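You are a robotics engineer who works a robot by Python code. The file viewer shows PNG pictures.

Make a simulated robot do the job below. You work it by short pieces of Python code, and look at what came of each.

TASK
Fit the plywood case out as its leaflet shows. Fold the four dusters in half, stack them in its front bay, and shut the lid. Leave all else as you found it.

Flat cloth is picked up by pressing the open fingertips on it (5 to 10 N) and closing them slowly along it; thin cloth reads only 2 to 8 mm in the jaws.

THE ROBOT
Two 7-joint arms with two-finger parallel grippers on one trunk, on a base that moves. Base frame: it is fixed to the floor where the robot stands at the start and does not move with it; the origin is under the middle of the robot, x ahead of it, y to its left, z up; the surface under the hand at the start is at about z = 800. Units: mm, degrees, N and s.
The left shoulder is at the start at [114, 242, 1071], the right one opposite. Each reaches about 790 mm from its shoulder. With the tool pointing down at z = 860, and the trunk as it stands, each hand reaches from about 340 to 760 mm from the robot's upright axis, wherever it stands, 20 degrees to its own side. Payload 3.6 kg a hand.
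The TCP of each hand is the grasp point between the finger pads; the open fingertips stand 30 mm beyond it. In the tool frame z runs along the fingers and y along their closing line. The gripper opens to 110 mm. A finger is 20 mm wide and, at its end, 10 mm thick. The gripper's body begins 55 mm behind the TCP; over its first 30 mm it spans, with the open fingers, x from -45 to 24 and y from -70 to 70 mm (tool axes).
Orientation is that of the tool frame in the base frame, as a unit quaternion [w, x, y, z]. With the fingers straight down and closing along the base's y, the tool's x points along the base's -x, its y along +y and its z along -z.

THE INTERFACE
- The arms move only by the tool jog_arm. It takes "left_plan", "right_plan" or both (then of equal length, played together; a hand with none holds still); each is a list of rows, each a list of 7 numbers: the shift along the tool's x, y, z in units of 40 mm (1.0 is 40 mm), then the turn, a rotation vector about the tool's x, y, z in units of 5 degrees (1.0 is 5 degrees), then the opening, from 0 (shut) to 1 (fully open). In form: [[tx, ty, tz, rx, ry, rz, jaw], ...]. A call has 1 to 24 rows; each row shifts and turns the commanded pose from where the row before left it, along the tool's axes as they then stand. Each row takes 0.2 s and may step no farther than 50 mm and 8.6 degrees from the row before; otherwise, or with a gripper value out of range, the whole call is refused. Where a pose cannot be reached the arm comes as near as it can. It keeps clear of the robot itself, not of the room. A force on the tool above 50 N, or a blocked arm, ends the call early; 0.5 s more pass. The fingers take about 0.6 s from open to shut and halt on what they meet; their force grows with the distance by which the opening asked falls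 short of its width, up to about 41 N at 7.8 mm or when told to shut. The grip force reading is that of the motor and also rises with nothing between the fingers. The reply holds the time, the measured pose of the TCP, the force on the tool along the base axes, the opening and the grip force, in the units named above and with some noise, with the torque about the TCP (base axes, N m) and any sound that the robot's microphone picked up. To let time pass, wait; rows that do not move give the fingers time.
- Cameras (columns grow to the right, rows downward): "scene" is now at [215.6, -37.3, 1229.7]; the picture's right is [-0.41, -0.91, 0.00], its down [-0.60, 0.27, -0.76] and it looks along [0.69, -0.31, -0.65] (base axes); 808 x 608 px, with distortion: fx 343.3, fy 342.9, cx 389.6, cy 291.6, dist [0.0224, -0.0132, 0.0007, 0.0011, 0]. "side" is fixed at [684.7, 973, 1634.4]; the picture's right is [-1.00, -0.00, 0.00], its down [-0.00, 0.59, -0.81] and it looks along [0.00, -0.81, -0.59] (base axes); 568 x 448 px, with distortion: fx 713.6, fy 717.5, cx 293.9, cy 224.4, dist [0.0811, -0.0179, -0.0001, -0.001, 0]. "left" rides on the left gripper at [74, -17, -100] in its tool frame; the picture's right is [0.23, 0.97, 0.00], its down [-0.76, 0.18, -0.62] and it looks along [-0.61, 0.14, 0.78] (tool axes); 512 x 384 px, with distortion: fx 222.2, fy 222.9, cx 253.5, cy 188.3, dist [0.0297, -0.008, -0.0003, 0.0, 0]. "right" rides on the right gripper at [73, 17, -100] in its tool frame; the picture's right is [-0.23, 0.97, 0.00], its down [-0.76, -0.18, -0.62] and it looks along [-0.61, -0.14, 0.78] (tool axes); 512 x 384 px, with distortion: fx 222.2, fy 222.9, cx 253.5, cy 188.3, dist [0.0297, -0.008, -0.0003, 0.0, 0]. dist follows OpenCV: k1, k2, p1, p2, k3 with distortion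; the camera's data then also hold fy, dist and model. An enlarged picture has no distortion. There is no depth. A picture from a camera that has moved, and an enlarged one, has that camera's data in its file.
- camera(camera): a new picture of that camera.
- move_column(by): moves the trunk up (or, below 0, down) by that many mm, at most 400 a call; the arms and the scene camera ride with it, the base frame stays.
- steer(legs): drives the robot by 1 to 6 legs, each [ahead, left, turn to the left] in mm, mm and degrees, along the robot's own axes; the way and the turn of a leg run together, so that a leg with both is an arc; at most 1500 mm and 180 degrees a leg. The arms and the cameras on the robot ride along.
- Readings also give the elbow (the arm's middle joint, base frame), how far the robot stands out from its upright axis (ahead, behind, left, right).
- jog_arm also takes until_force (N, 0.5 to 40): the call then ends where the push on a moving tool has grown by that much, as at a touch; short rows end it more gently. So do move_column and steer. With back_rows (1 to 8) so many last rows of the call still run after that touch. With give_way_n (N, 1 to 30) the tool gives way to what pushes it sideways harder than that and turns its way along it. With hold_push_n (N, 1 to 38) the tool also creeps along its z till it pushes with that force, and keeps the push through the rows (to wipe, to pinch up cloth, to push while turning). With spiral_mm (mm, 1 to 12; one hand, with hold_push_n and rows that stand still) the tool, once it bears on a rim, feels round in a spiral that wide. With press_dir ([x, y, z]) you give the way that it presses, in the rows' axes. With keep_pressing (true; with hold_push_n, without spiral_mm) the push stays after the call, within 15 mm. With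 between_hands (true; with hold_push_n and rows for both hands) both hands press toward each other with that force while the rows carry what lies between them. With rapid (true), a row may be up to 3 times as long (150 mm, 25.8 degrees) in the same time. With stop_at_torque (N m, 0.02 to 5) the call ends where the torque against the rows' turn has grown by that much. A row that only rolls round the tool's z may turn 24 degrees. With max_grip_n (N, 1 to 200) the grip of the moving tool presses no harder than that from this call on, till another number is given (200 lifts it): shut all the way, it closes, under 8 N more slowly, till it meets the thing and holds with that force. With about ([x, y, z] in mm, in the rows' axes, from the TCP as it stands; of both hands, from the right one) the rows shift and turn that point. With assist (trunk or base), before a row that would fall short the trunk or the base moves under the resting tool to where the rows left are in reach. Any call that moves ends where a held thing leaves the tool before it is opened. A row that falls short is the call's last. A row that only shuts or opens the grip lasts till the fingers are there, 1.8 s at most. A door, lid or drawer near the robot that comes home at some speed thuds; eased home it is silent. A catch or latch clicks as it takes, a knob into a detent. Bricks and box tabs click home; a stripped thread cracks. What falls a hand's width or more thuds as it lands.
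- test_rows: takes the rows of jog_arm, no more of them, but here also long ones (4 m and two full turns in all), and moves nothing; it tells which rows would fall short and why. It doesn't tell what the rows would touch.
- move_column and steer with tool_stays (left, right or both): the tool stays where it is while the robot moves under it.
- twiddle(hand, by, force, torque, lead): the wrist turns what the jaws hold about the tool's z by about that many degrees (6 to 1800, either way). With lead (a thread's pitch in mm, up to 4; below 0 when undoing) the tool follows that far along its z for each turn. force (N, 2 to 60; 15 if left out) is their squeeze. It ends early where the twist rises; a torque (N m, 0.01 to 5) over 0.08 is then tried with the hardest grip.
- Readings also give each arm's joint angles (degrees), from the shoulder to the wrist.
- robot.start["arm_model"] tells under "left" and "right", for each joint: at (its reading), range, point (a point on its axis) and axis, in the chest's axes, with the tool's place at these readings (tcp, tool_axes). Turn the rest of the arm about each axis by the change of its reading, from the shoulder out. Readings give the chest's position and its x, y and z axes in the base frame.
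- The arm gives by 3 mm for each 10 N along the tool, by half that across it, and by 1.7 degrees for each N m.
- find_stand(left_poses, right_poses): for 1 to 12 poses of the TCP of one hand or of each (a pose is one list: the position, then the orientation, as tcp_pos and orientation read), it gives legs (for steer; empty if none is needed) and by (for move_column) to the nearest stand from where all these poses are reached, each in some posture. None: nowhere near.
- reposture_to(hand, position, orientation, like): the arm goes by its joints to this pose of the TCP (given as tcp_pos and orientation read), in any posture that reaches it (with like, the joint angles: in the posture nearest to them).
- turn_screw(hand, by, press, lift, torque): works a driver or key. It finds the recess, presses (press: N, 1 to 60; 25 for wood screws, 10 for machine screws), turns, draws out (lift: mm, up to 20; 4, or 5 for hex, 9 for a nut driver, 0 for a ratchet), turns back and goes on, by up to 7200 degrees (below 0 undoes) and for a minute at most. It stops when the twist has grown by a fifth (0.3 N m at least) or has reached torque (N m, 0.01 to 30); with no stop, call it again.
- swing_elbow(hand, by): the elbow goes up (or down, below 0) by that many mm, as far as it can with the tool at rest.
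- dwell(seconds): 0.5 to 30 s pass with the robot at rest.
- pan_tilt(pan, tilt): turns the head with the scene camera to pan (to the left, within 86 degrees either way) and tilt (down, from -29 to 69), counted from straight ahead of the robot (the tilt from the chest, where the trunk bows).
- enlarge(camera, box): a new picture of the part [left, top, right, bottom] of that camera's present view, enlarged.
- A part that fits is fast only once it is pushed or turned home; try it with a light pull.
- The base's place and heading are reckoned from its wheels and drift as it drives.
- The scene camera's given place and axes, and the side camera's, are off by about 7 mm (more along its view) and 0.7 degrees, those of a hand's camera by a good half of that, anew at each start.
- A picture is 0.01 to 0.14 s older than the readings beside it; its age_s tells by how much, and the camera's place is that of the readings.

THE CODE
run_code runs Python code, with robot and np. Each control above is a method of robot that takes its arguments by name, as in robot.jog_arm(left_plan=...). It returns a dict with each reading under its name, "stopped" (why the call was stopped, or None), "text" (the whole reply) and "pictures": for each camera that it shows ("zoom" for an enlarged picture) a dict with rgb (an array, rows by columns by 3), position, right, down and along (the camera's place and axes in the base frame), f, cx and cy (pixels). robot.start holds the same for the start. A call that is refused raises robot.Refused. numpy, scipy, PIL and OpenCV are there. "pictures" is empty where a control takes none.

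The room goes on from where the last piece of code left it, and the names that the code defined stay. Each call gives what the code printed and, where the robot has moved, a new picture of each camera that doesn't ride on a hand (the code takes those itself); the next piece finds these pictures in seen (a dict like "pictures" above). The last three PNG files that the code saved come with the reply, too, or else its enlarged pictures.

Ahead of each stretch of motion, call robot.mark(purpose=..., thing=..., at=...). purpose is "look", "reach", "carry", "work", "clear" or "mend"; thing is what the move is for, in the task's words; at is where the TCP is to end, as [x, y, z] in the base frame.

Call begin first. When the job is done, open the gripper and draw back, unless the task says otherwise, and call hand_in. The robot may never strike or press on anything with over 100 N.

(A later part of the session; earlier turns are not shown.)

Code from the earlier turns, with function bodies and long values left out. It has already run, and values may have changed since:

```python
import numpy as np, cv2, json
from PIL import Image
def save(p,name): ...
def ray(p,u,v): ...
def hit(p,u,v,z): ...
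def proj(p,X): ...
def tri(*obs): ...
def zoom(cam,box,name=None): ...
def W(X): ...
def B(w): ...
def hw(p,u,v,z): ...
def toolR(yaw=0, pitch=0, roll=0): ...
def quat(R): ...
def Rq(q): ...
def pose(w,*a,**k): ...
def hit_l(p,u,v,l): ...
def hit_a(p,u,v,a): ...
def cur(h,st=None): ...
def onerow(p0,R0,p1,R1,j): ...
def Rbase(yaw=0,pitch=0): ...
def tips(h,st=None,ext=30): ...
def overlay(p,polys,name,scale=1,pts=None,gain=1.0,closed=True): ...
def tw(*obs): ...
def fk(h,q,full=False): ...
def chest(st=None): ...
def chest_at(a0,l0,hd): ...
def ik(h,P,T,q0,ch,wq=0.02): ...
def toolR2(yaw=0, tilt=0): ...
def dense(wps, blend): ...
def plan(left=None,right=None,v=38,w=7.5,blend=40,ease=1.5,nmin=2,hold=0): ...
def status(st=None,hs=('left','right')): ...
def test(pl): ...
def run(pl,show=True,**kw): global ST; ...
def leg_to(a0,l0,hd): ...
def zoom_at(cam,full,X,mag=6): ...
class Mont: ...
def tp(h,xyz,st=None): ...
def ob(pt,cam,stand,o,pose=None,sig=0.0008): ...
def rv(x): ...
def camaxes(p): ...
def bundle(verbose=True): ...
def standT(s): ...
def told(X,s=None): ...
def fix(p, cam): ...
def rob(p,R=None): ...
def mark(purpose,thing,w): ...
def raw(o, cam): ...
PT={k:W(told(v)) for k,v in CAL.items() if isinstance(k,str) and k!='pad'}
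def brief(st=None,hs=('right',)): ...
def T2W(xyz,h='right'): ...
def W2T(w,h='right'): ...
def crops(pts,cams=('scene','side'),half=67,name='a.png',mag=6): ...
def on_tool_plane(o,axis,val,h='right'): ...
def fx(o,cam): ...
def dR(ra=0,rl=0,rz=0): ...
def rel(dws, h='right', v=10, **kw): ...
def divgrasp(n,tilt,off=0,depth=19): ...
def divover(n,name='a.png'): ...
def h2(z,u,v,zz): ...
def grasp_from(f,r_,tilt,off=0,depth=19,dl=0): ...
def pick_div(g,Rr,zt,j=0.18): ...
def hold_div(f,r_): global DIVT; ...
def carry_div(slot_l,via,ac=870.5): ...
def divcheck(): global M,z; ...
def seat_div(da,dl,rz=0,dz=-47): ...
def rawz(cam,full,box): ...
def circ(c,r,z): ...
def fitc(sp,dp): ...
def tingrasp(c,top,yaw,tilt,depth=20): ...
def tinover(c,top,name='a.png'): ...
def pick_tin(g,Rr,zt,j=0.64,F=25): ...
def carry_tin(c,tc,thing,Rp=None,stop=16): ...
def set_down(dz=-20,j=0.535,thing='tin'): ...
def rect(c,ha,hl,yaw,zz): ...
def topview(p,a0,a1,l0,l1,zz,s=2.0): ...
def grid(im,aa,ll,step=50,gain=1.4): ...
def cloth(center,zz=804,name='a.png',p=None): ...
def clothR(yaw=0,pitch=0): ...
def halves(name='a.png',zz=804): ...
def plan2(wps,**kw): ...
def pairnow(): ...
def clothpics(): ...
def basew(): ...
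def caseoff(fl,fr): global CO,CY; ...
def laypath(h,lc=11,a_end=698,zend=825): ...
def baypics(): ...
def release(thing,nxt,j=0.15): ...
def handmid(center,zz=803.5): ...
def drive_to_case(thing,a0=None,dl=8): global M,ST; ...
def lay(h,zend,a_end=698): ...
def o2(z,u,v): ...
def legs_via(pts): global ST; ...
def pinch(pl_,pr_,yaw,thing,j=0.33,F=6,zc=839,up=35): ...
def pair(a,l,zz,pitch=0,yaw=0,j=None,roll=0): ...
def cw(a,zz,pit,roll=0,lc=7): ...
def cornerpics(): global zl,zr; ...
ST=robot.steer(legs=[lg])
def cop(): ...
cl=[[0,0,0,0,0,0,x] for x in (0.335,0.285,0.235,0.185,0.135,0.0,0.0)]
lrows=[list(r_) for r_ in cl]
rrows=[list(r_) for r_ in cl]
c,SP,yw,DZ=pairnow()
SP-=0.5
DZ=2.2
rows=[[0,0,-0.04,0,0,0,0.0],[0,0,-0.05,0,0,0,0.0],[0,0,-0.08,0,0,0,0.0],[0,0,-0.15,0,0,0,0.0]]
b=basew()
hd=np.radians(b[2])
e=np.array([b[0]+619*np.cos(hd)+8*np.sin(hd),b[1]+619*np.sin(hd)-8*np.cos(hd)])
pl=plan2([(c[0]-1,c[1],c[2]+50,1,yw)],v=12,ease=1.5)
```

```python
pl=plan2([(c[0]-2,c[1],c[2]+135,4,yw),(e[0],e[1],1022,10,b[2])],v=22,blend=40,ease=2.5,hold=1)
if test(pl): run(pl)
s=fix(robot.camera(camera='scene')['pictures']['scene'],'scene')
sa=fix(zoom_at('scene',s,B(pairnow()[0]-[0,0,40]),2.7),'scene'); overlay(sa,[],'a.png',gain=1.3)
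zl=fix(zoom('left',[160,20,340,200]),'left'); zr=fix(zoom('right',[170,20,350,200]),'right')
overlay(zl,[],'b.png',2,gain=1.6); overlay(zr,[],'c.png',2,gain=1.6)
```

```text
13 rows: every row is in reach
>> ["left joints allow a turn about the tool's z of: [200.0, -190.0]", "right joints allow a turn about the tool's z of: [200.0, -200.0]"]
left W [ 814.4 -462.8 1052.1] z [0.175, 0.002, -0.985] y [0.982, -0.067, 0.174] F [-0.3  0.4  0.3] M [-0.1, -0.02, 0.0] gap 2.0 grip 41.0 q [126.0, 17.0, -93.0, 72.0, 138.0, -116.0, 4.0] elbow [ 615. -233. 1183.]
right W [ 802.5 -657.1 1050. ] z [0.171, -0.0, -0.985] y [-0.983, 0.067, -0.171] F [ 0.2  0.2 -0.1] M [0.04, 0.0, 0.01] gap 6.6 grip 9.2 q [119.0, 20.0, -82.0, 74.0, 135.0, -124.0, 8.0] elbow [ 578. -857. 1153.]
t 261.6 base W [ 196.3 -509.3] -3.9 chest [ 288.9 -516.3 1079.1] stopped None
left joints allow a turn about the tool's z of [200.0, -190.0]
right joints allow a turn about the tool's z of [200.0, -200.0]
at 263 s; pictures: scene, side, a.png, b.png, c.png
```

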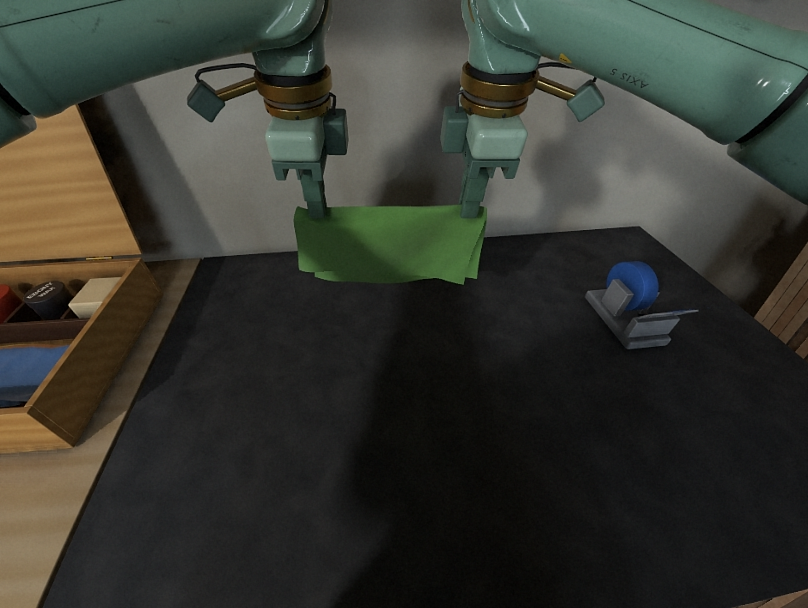

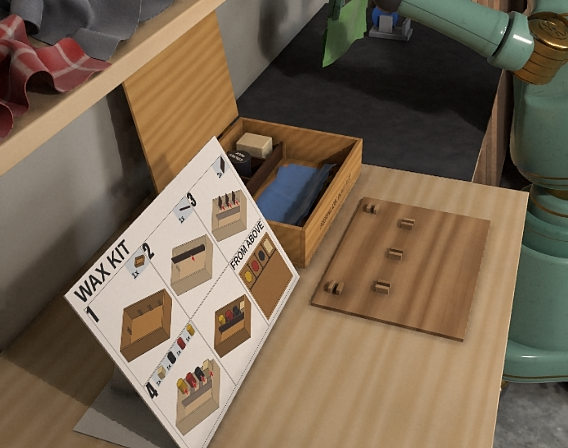

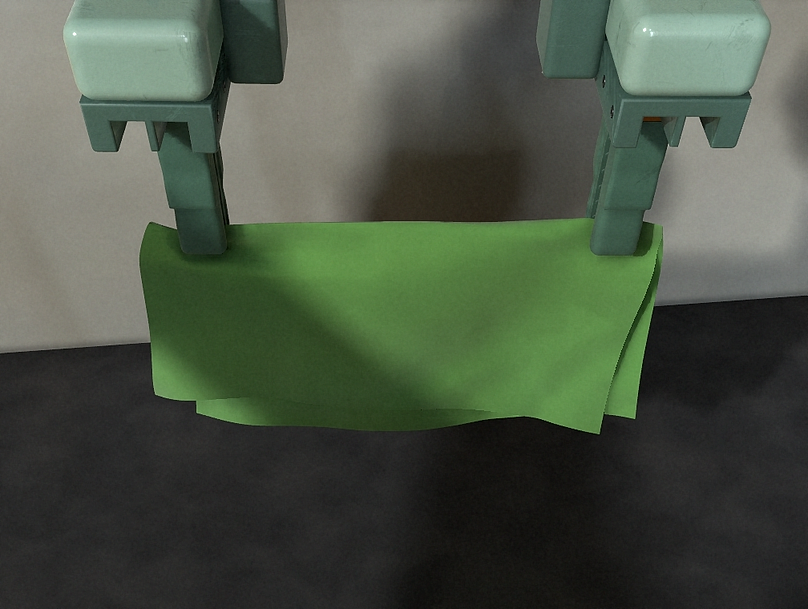

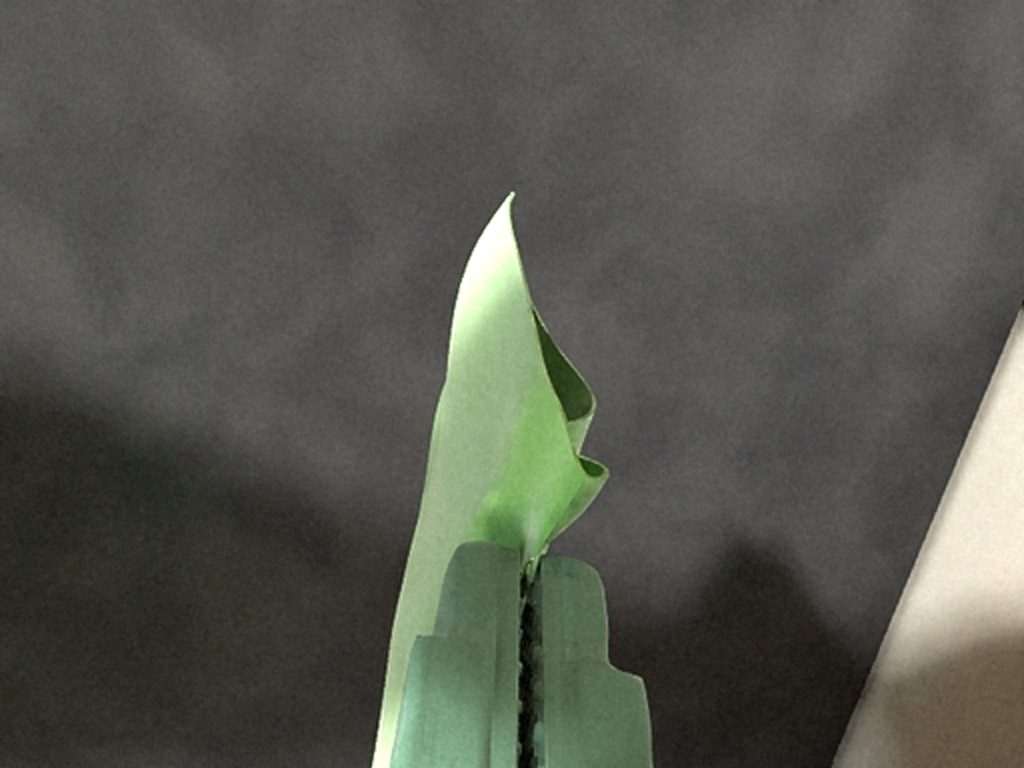

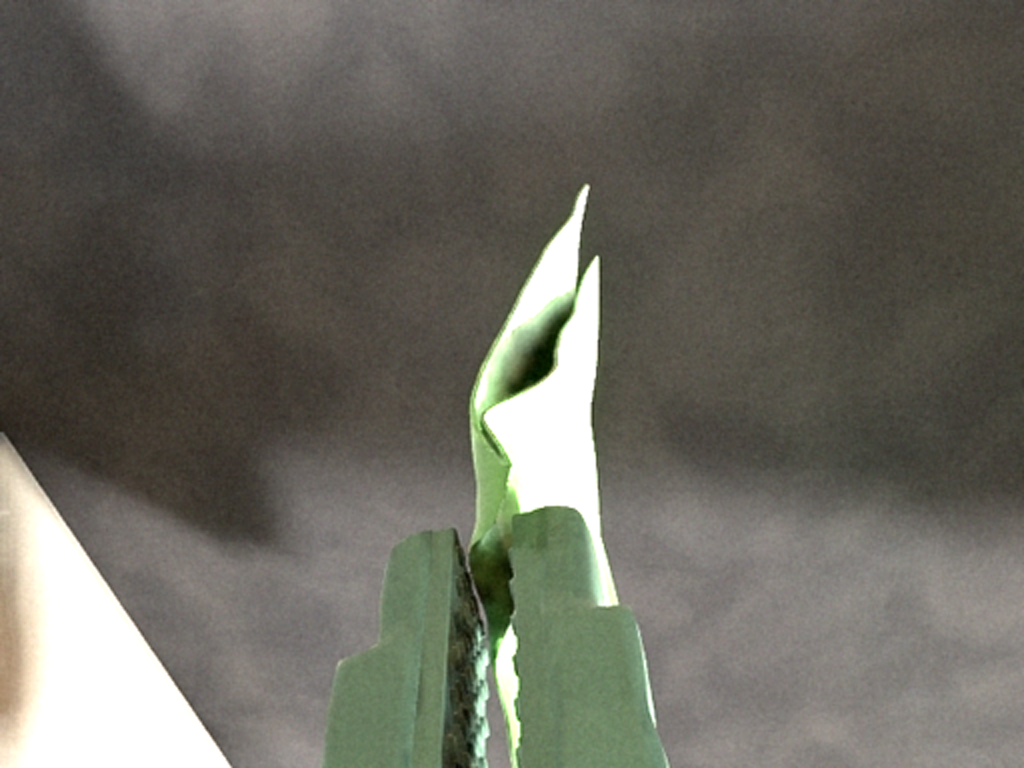

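```python
status()
```

```text
left W [ 814.4 -462.8 1052.1] z [0.175, 0.002, -0.985] y [0.982, -0.067, 0.174] F [-0.3  0.4  0.3] M [-0.1, -0.02, 0.0] gap 2.0 grip 41.0 q [126.0, 17.0, -93.0, 72.0, 138.0, -116.0, 4.0] elbow [ 615. -233. 1183.]
right W [ 802.5 -657.1 1050. ] z [0.171, -0.0, -0.985] y [-0.983, 0.067, -0.171] F [ 0.2  0.2 -0.1] M [0.04, 0.0, 0.01] gap 6.6 grip 9.2 q [119.0, 20.0, -82.0, 74.0, 135.0, -124.0, 8.0] elbow [ 578. -857. 1153.]
t 261.6 base W [ 196.3 -509.3] -3.9 chest [ 288.9 -516.3 1079.1] stopped None
left joints allow a turn about the tool's z of [200.0, -190.0]
right joints allow a turn about the tool's z of [200.0, -200.0]
at 263 s; pictures: none, as the robot has not moved
```

```python
clothpics()
```

```text
at 263 s; pictures: b.png, a.png, c.png
```

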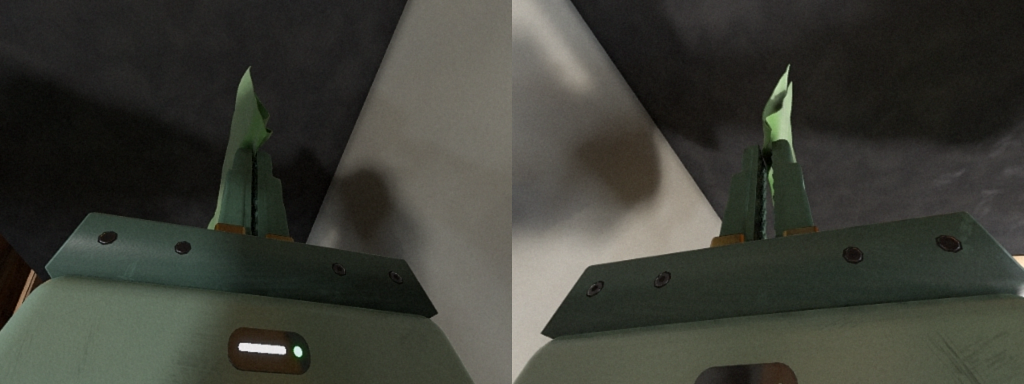

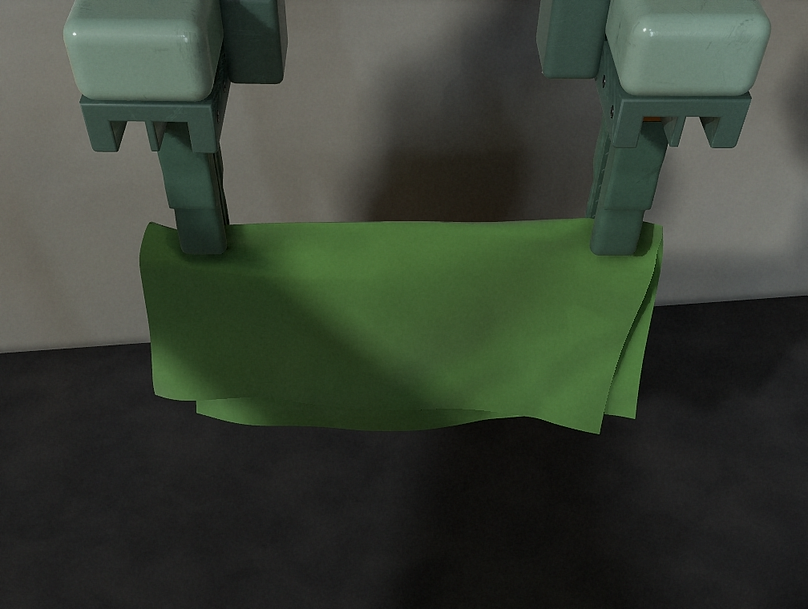

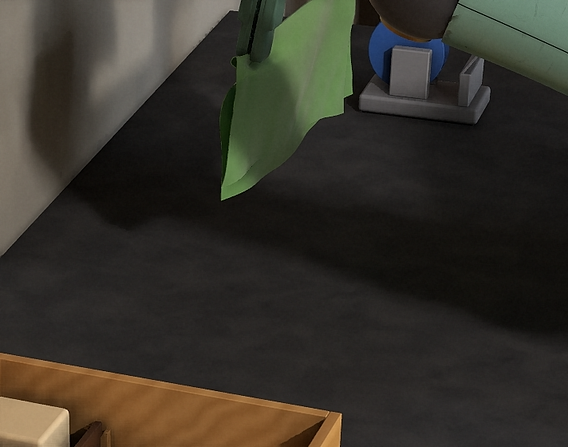

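```python
lg=legs_via([(62,-305,0),(64,20,0)]); print(np.round(lg,1))
```

```text
[[-141.2  199.6    3.9]
 [   2.   325.     0. ]]
at 263 s; pictures: none, as the robot has not moved
```

```python
mark('carry','green duster',[694,-90,880])
ST=robot.steer(legs=lg); status(); print(pairnow())
M=crops({'FL':PT['FL'],'FR':PT['FR']},cams=('scene',),half=135)
```

```text
left W [ 675.9  114.1 1052.2] z [0.174, 0.014, -0.985] y [0.985, 0.004, 0.174] F [-0.4  0.7  0.4] M [-0.14, -0.01, -0.02] gap 2.0 grip 41.0 q [126.0, 17.0, -93.0, 72.0, 138.0, -116.0, 4.0] elbow [ 460.  327. 1183.]
right W [ 677.5  -80.9 1050.1] z [0.168, 0.013, -0.986] y [-0.986, -0.006, -0.168] F [-0.1  0.6 -0.1] M [0.0, -0.01, 0.02] gap 6.6 grip 9.5 q [119.0, 20.0, -82.0, 74.0, 135.0, -125.0, 8.0] elbow [ 468. -298. 1153.]
t 266.2 base W [59.6 19.3] 0.1 chest [ 155.3   22.7 1079.5] stopped None
(array([ 681.8,   17. , 1021.6]), 195.0636302857413, 0.44614949448477564, np.float64(2.129322672648982))
at 267 s; pictures: scene, side, a.png
```

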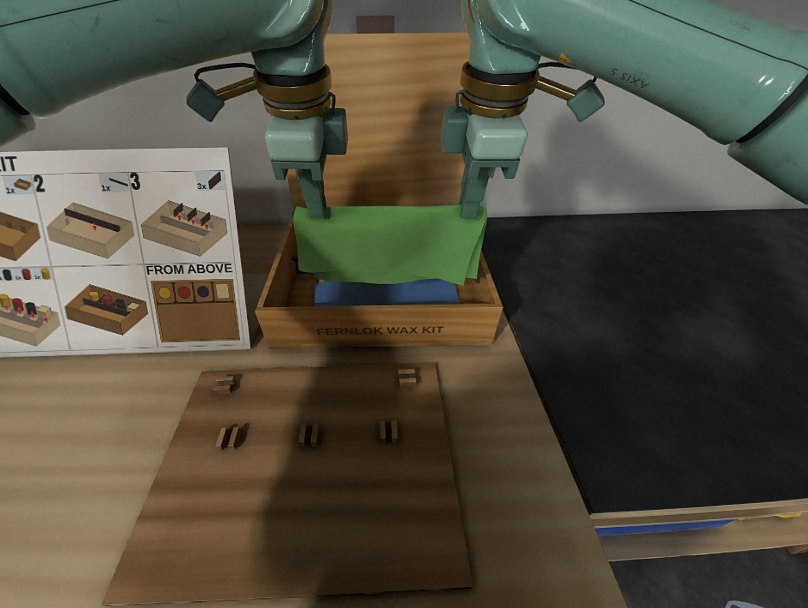

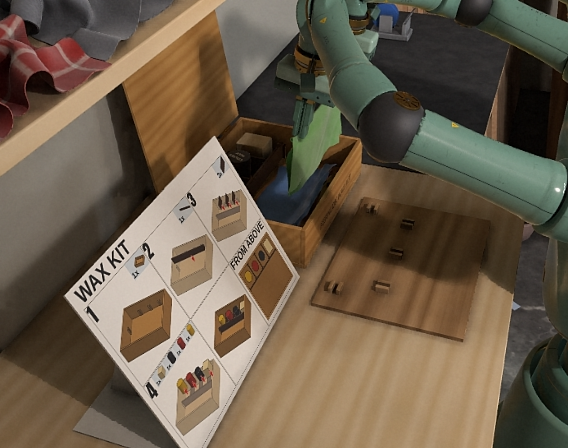

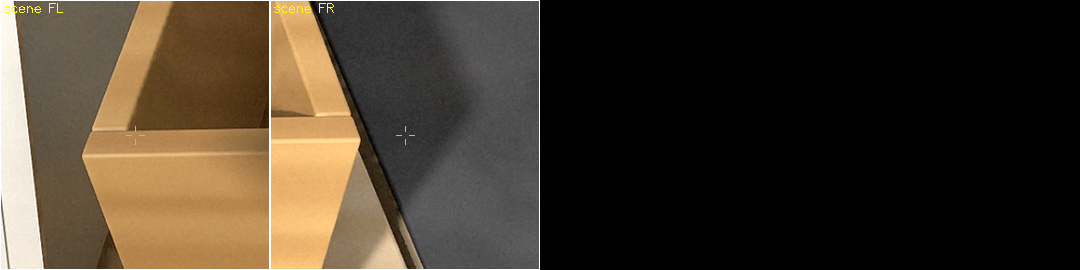

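```python
caseoff((82.5,156),(360.5,141))
sa=fix(robot.camera(camera='scene')['pictures']['scene'],'scene')
z=fix(zoom('scene',[270,180,510,360],'a.png'),'scene')
w0=[cw(768,998,18),cw(803,969,22)]
w1=[cw(807,953,23),cw(817,942,24)]
w2=[cw(800,927,23),cw(765,897,21),cw(728,870,19),cw(704,856,18),cw(692,851,17)]
print(test(plan2(w0+w1+w2,v=22,blend=10)))
```

```text
[630.6 212.2 890.1] [ 636.6 -144.8  890.1] offset [-4.5 11.   0. ] yaw 0.9628636256362129
16 rows: every row is in reach
True
at 267 s; pictures: scene, side, a.png
```

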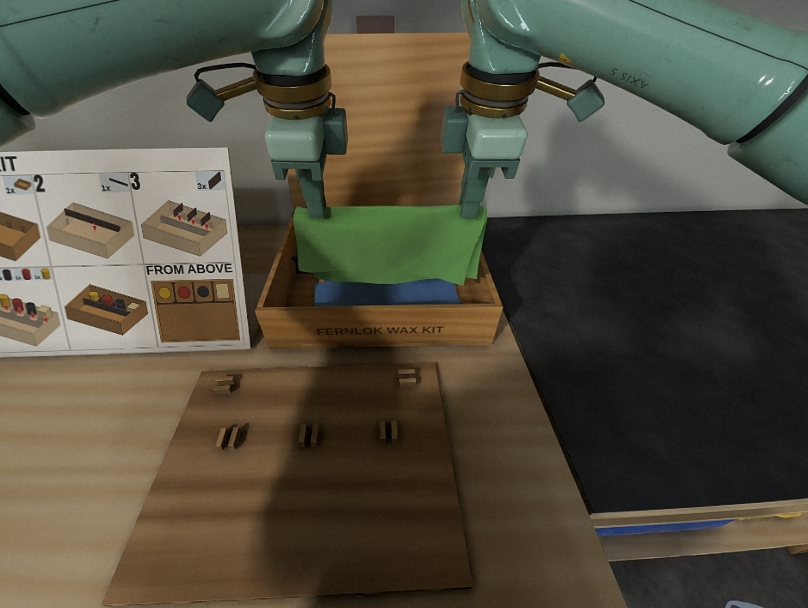

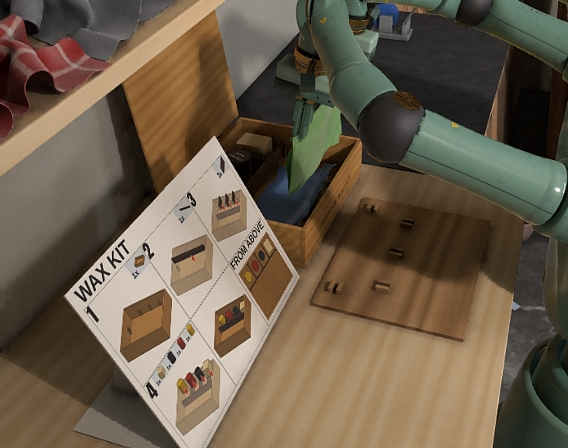

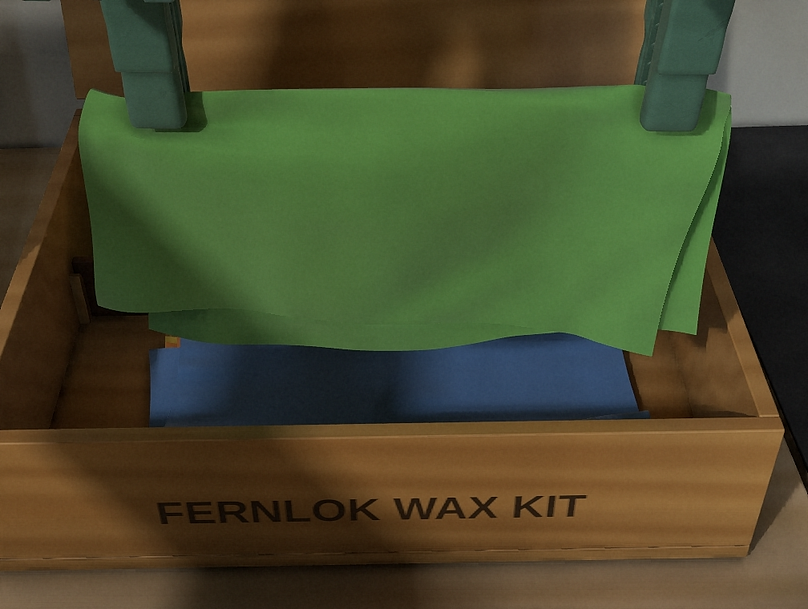

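```python
zs=z
zl=fix(zoom('left',[180,40,340,160]),'left'); zr=fix(zoom('right',[190,40,350,160]),'right')
overlay(zl,[],'a.png',2,gain=2.0); overlay(zr,[],'b.png',2,gain=2.0)
sd=fix(robot.camera(camera='side')['pictures']['side'],'side')
zd=fix(zoom('side',[250,90,370,210],'c.png'),'side')
```

```text
at 267 s; pictures: a.png, b.png, c.png
```

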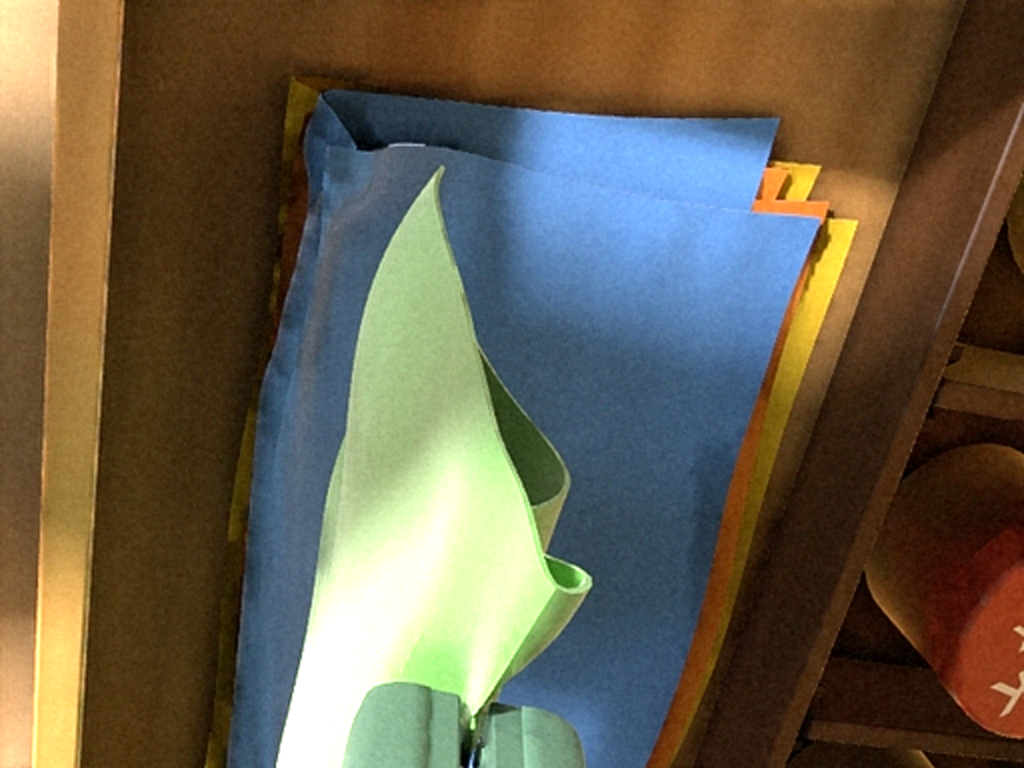

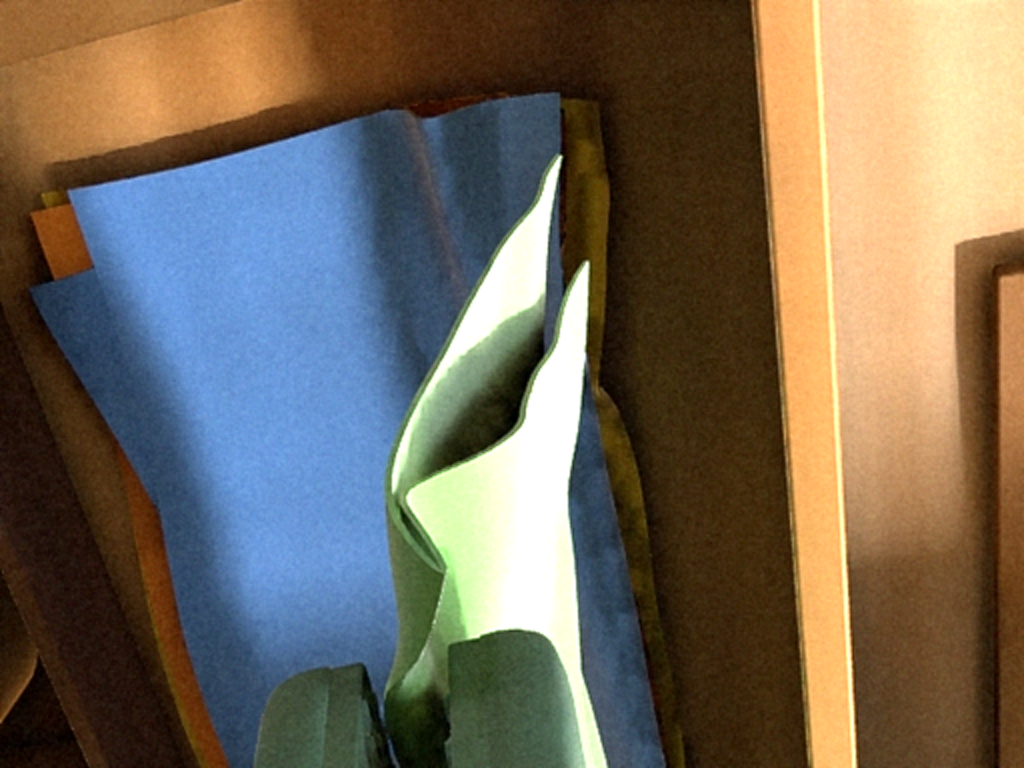

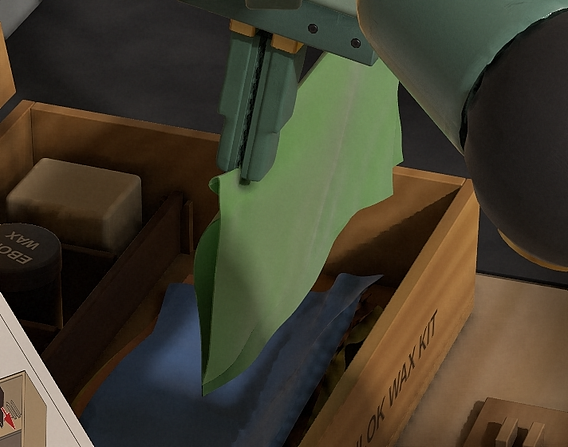

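```python
print('nearL',tw((zs,97,305),o2(zl,442,166)))
print('nearR',tw((zs,653,355),o2(zr,587,261)))
print('farR',tw((zs,696,334),o2(zr,560,155)))
print('farL',tw((zs,149,328),(zd,203,396)), 'nearL side',tw((zs,97,305),(zd,203,396)))
print('foldL',tw((zs,92,89),o2(zl,575,572)),'foldR',tw((zs,731,94),o2(zr,406,495)))
print(T2W([0,0,30],'left'),T2W([0,0,30],'right'))
for n,p,u,v in (('blue bot L',zl,779,118),('blue top L',zl,820,218),('blue top R',zr,68,189),('blue bot R',zr,31,288),('blue foldL',zl,322,93),('blue foldR',zr,560,93)):
    print(n,h2(p,u,v,824 if 'fold' not in n else 840)-CO)
```

```text
nearL (array([684.5, 153.3, 923.2]), [0.6, 0.6])
nearR (array([673.4, -92.9, 901.6]), [0.1, 0.1])
farR (array([ 674. , -110.4,  913. ]), [0.3, 0.3])
farL (array([694.1, 134.2, 905.5]), [3.1, 3.1]) nearL side (array([687.3, 154.3, 921.7]), [0.9, 0.9])
foldL (array([ 684.7,  137.2, 1027.2]), [0.2, 0.2]) foldR (array([ 679.1, -107.6, 1025.3]), [2.4, 2.4])
[ 681.1  114.5 1022.7] [ 682.6  -80.5 1020.5]
blue bot L [778.4 149.1 824. ]
blue top L [795.2 132.5 824. ]
blue top R [ 792.5 -117.   824. ]
blue bot R [808.8 -99.6 824. ]
blue foldL [680.4 135.9 840. ]
blue foldR [ 685.4 -117.1  840. ]
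at 267 s; pictures: none, as the robot has not moved
```

```python
mark('carry','green duster',[692+CO[0],-77,881])
w0=[cw(765,1000,18,-2,10),cw(803,967,22,-4,10),cw(809,949,23,-4,10),cw(815,936,24,-4,10)]
pl=plan2(w0,v=17,blend=15,ease=3,hold=0)
if test(pl): run(pl)
print(pairnow())
cornerpics()
```

```text
13 rows: every row is in reach
>> ["left joints allow a turn about the tool's z of: [150.0, -210.0]", "right joints allow a turn about the tool's z of: [190.0, -150.0]"]
left W [796.6 116.7 961.9] z [0.405, 0.002, -0.914] y [0.914, 0.017, 0.405] F [-0.5  1.   0.2] M [-0.14, -0.01, -0.06] gap 2.0 grip 41.3 q [111.0, 9.0, -89.0, 50.0, 105.0, -92.0, -19.0] elbow [ 484.  283. 1108.]
right W [799.4 -78.3 963.5] z [0.403, -0.001, -0.915] y [-0.915, -0.019, -0.403] F [-0.   0.3 -0.4] M [-0.01, -0.03, 0.01] gap 6.6 grip 9.0 q [106.0, 9.0, -76.0, 50.0, 97.0, -99.0, -21.0] elbow [ 488. -240. 1087.]
t 270.2 base W [59.6 19.3] 0.1 chest [ 155.5   20.8 1079.4] stopped None
left joints allow a turn about the tool's z of [150.0, -210.0]
right joints allow a turn about the tool's z of [190.0, -150.0]
(array([810.1,  19.3, 935.3]), 195.11911627437794, 0.8191626919468433, np.float64(-1.5704886082389748))
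at 271 s; pictures: scene, side, a.png, b.png, c.png
```

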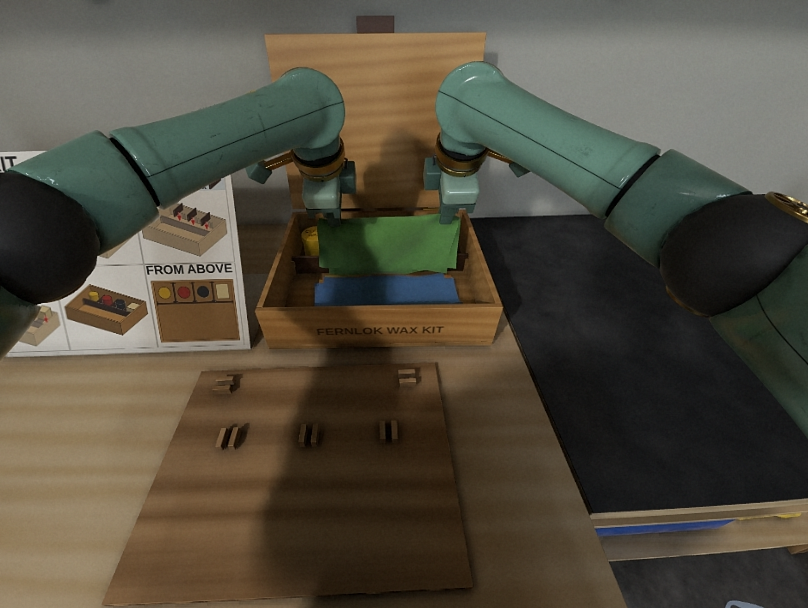

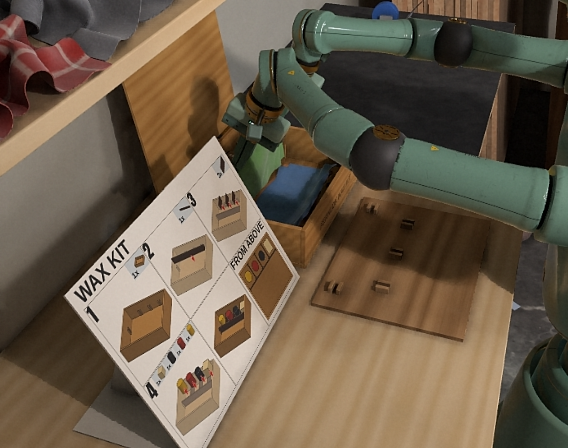

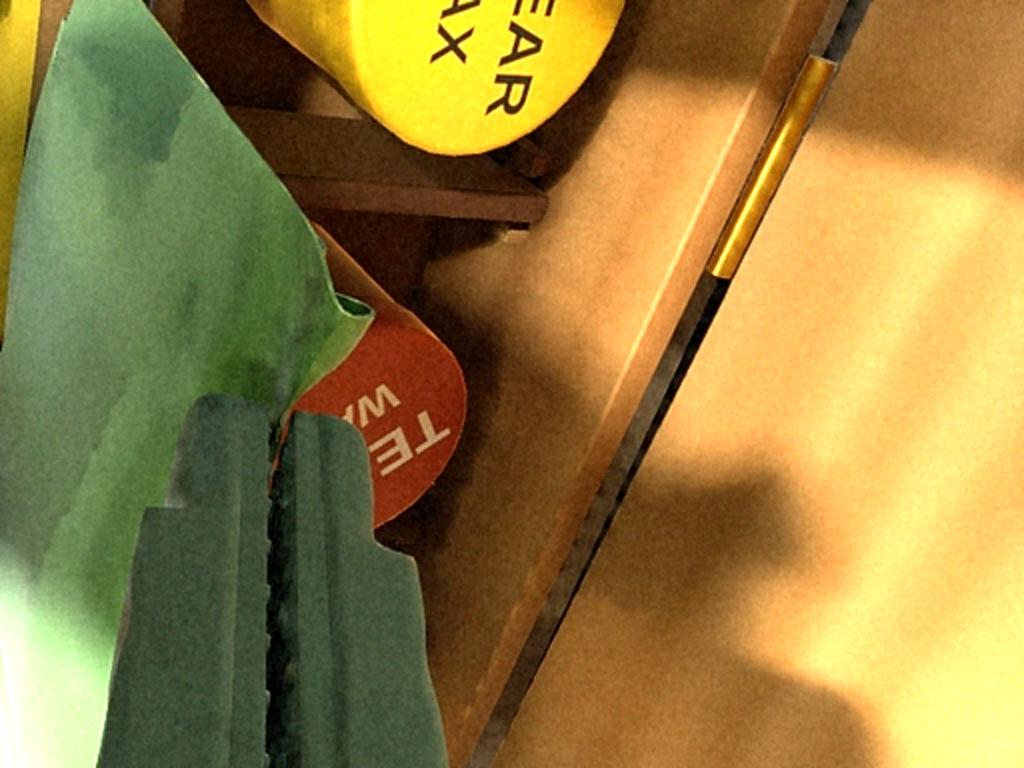

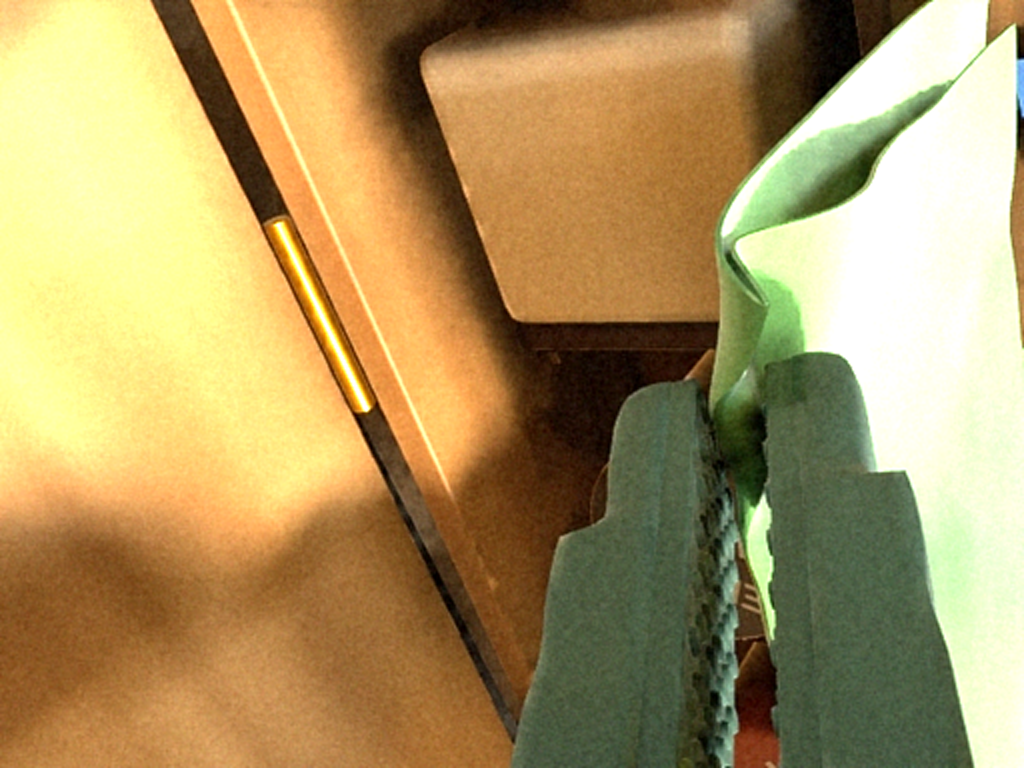

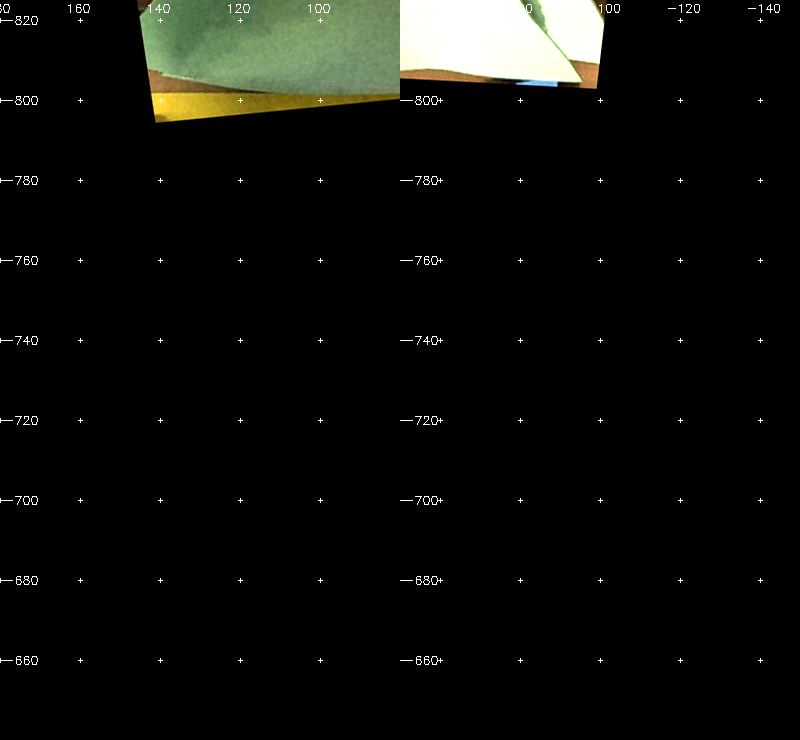

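```python
zs=fix(zoom('scene',[300,190,480,325],'c.png'),'scene')
zl=fix(zoom('left',[140,10,300,130]),'left'); zr=fix(zoom('right',[220,20,380,140]),'right')
overlay(zl,[],'a.png',2,gain=2.0); overlay(zr,[],'b.png',2,gain=1.5)
```

```text
at 271 s; pictures: c.png, a.png, b.png
```

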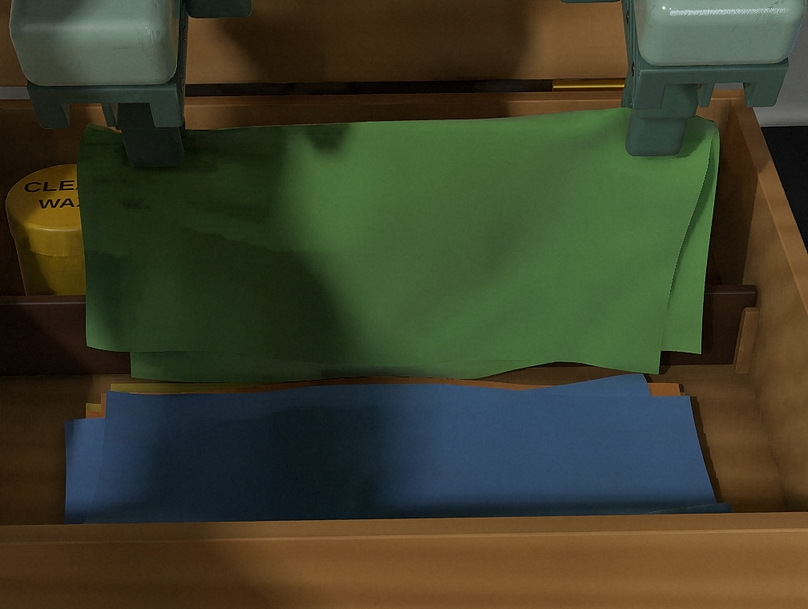

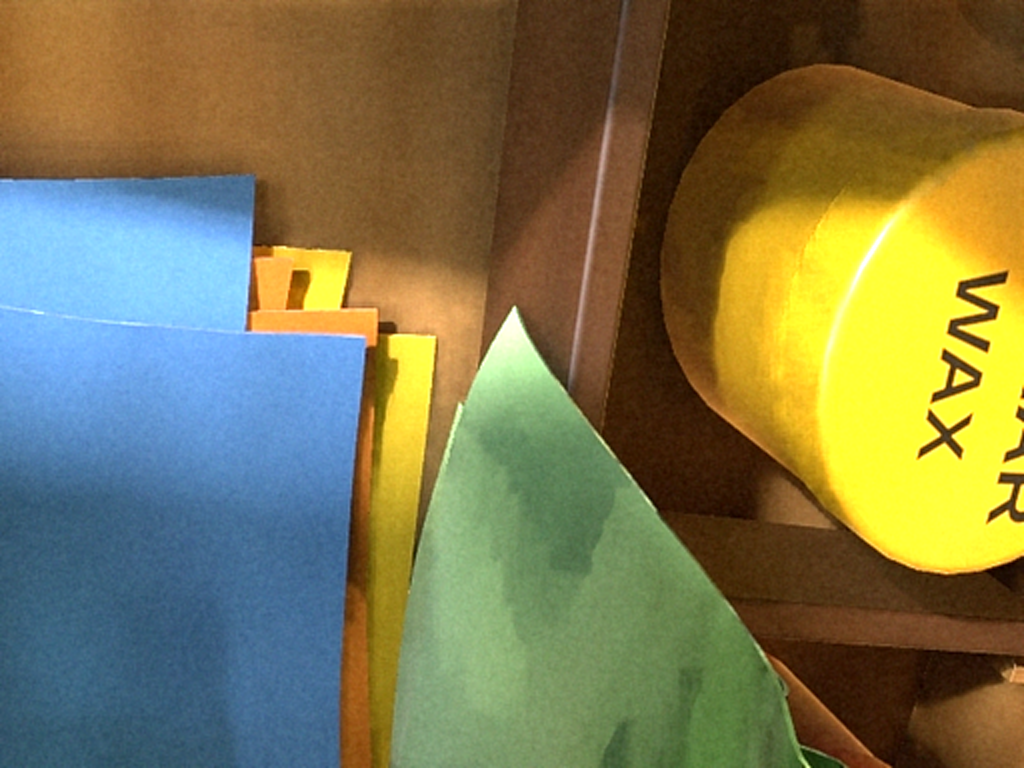

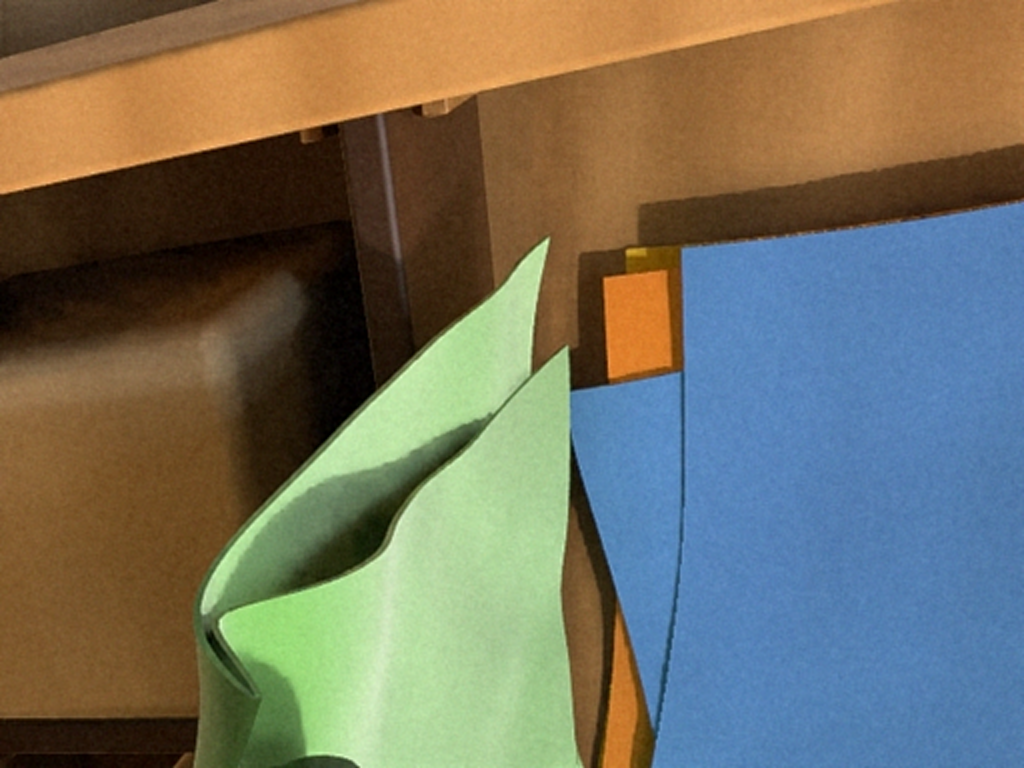

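```python
print('nearL',tw((zs,87,346),o2(zl,515,306)))
print('farL',tw((zs,132,374),o2(zl,458,403)))
print('nearR',tw((zs,660,374),o2(zr,567,346)))
print('farR',tw((zs,701,353),o2(zr,549,237)))
print('blue botR',tw((zs,643,374),o2(zr,560,392)))
print('blue topR',tw((zs,690,396),o2(zr,681,247)))
print('blue topL',tw((zs,107,392),o2(zl,366,336)))
print('blue botL',tw((zs,65,421),o2(zl,254,175)))
print('orange R',tw((zs,679,383),o2(zr,603,277)))
```

```text
nearL (array([810.4, 155.1, 831.5]), [0.2, 0.2])
farL (array([808.7, 137.4, 817. ]), [0.6, 0.6])
nearR (array([806.4, -93.5, 817.8]), [0.1, 0.1])
farR (array([ 805.1, -110. ,  830. ]), [0.5, 0.5])
blue botR (array([808.3, -86.7, 816.2]), [0.3, 0.3])
blue topR (array([ 790. , -104.4,  818.7]), [0.4, 0.4])
blue topL (array([792.9, 145.5, 820.1]), [0.2, 0.2])
blue botL (array([777.2, 161.7, 817.2]), [0.5, 0.5])
orange R (array([ 801.2, -101.6,  816.7]), [0.5, 0.5])
at 271 s; pictures: none, as the robot has not moved
```

```python
w2=[cw(805,922,23,-3,9),cw(766,890,21,-2,9),cw(728,866,19,0,9),cw(704,854,18,0,9),cw(692,849,17,0,9)]
pl=plan2(w2,v=13,blend=12,ease=1.5,hold=1)
if test(pl): run(pl)
print(pairnow())
cornerpics()
```

```text
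14 rows: every row is in reach
>> ["left joints allow a turn about the tool's z of: [180.0, -190.0]", "right joints allow a turn about the tool's z of: [170.0, -180.0]"]
left W [677.2 117.6 878.8] z [0.292, 0.001, -0.956] y [0.956, 0.015, 0.292] F [-0.4  0.7  0.1] M [-0.1, -0.04, -0.02] gap 2.0 grip 41.4 q [108.0, 24.0, -97.0, 88.0, 105.0, -92.0, 5.0] elbow [ 469.  363. 1087.]
right W [681.1 -77.2 876.3] z [0.298, -0.005, -0.955] y [-0.955, -0.011, -0.298] F [ 0.   0.  -0.3] M [0.04, -0.02, 0.02] gap 6.6 grip 9.0 q [99.0, 24.0, -84.0, 88.0, 101.0, -103.0, 6.0] elbow [ 471. -321. 1046.]
t 273.8 base W [59.6 19.3] 0.1 chest [ 155.6   21.1 1078.3] stopped None
left joints allow a turn about the tool's z of [180.0, -190.0]
right joints allow a turn about the tool's z of [170.0, -180.0]
(array([688. ,  20.1, 848.9]), 195.0422395181118, 1.1882773520456535, np.float64(2.4431336856763437))
at 274 s; pictures: scene, side, a.png, b.png, c.png
```

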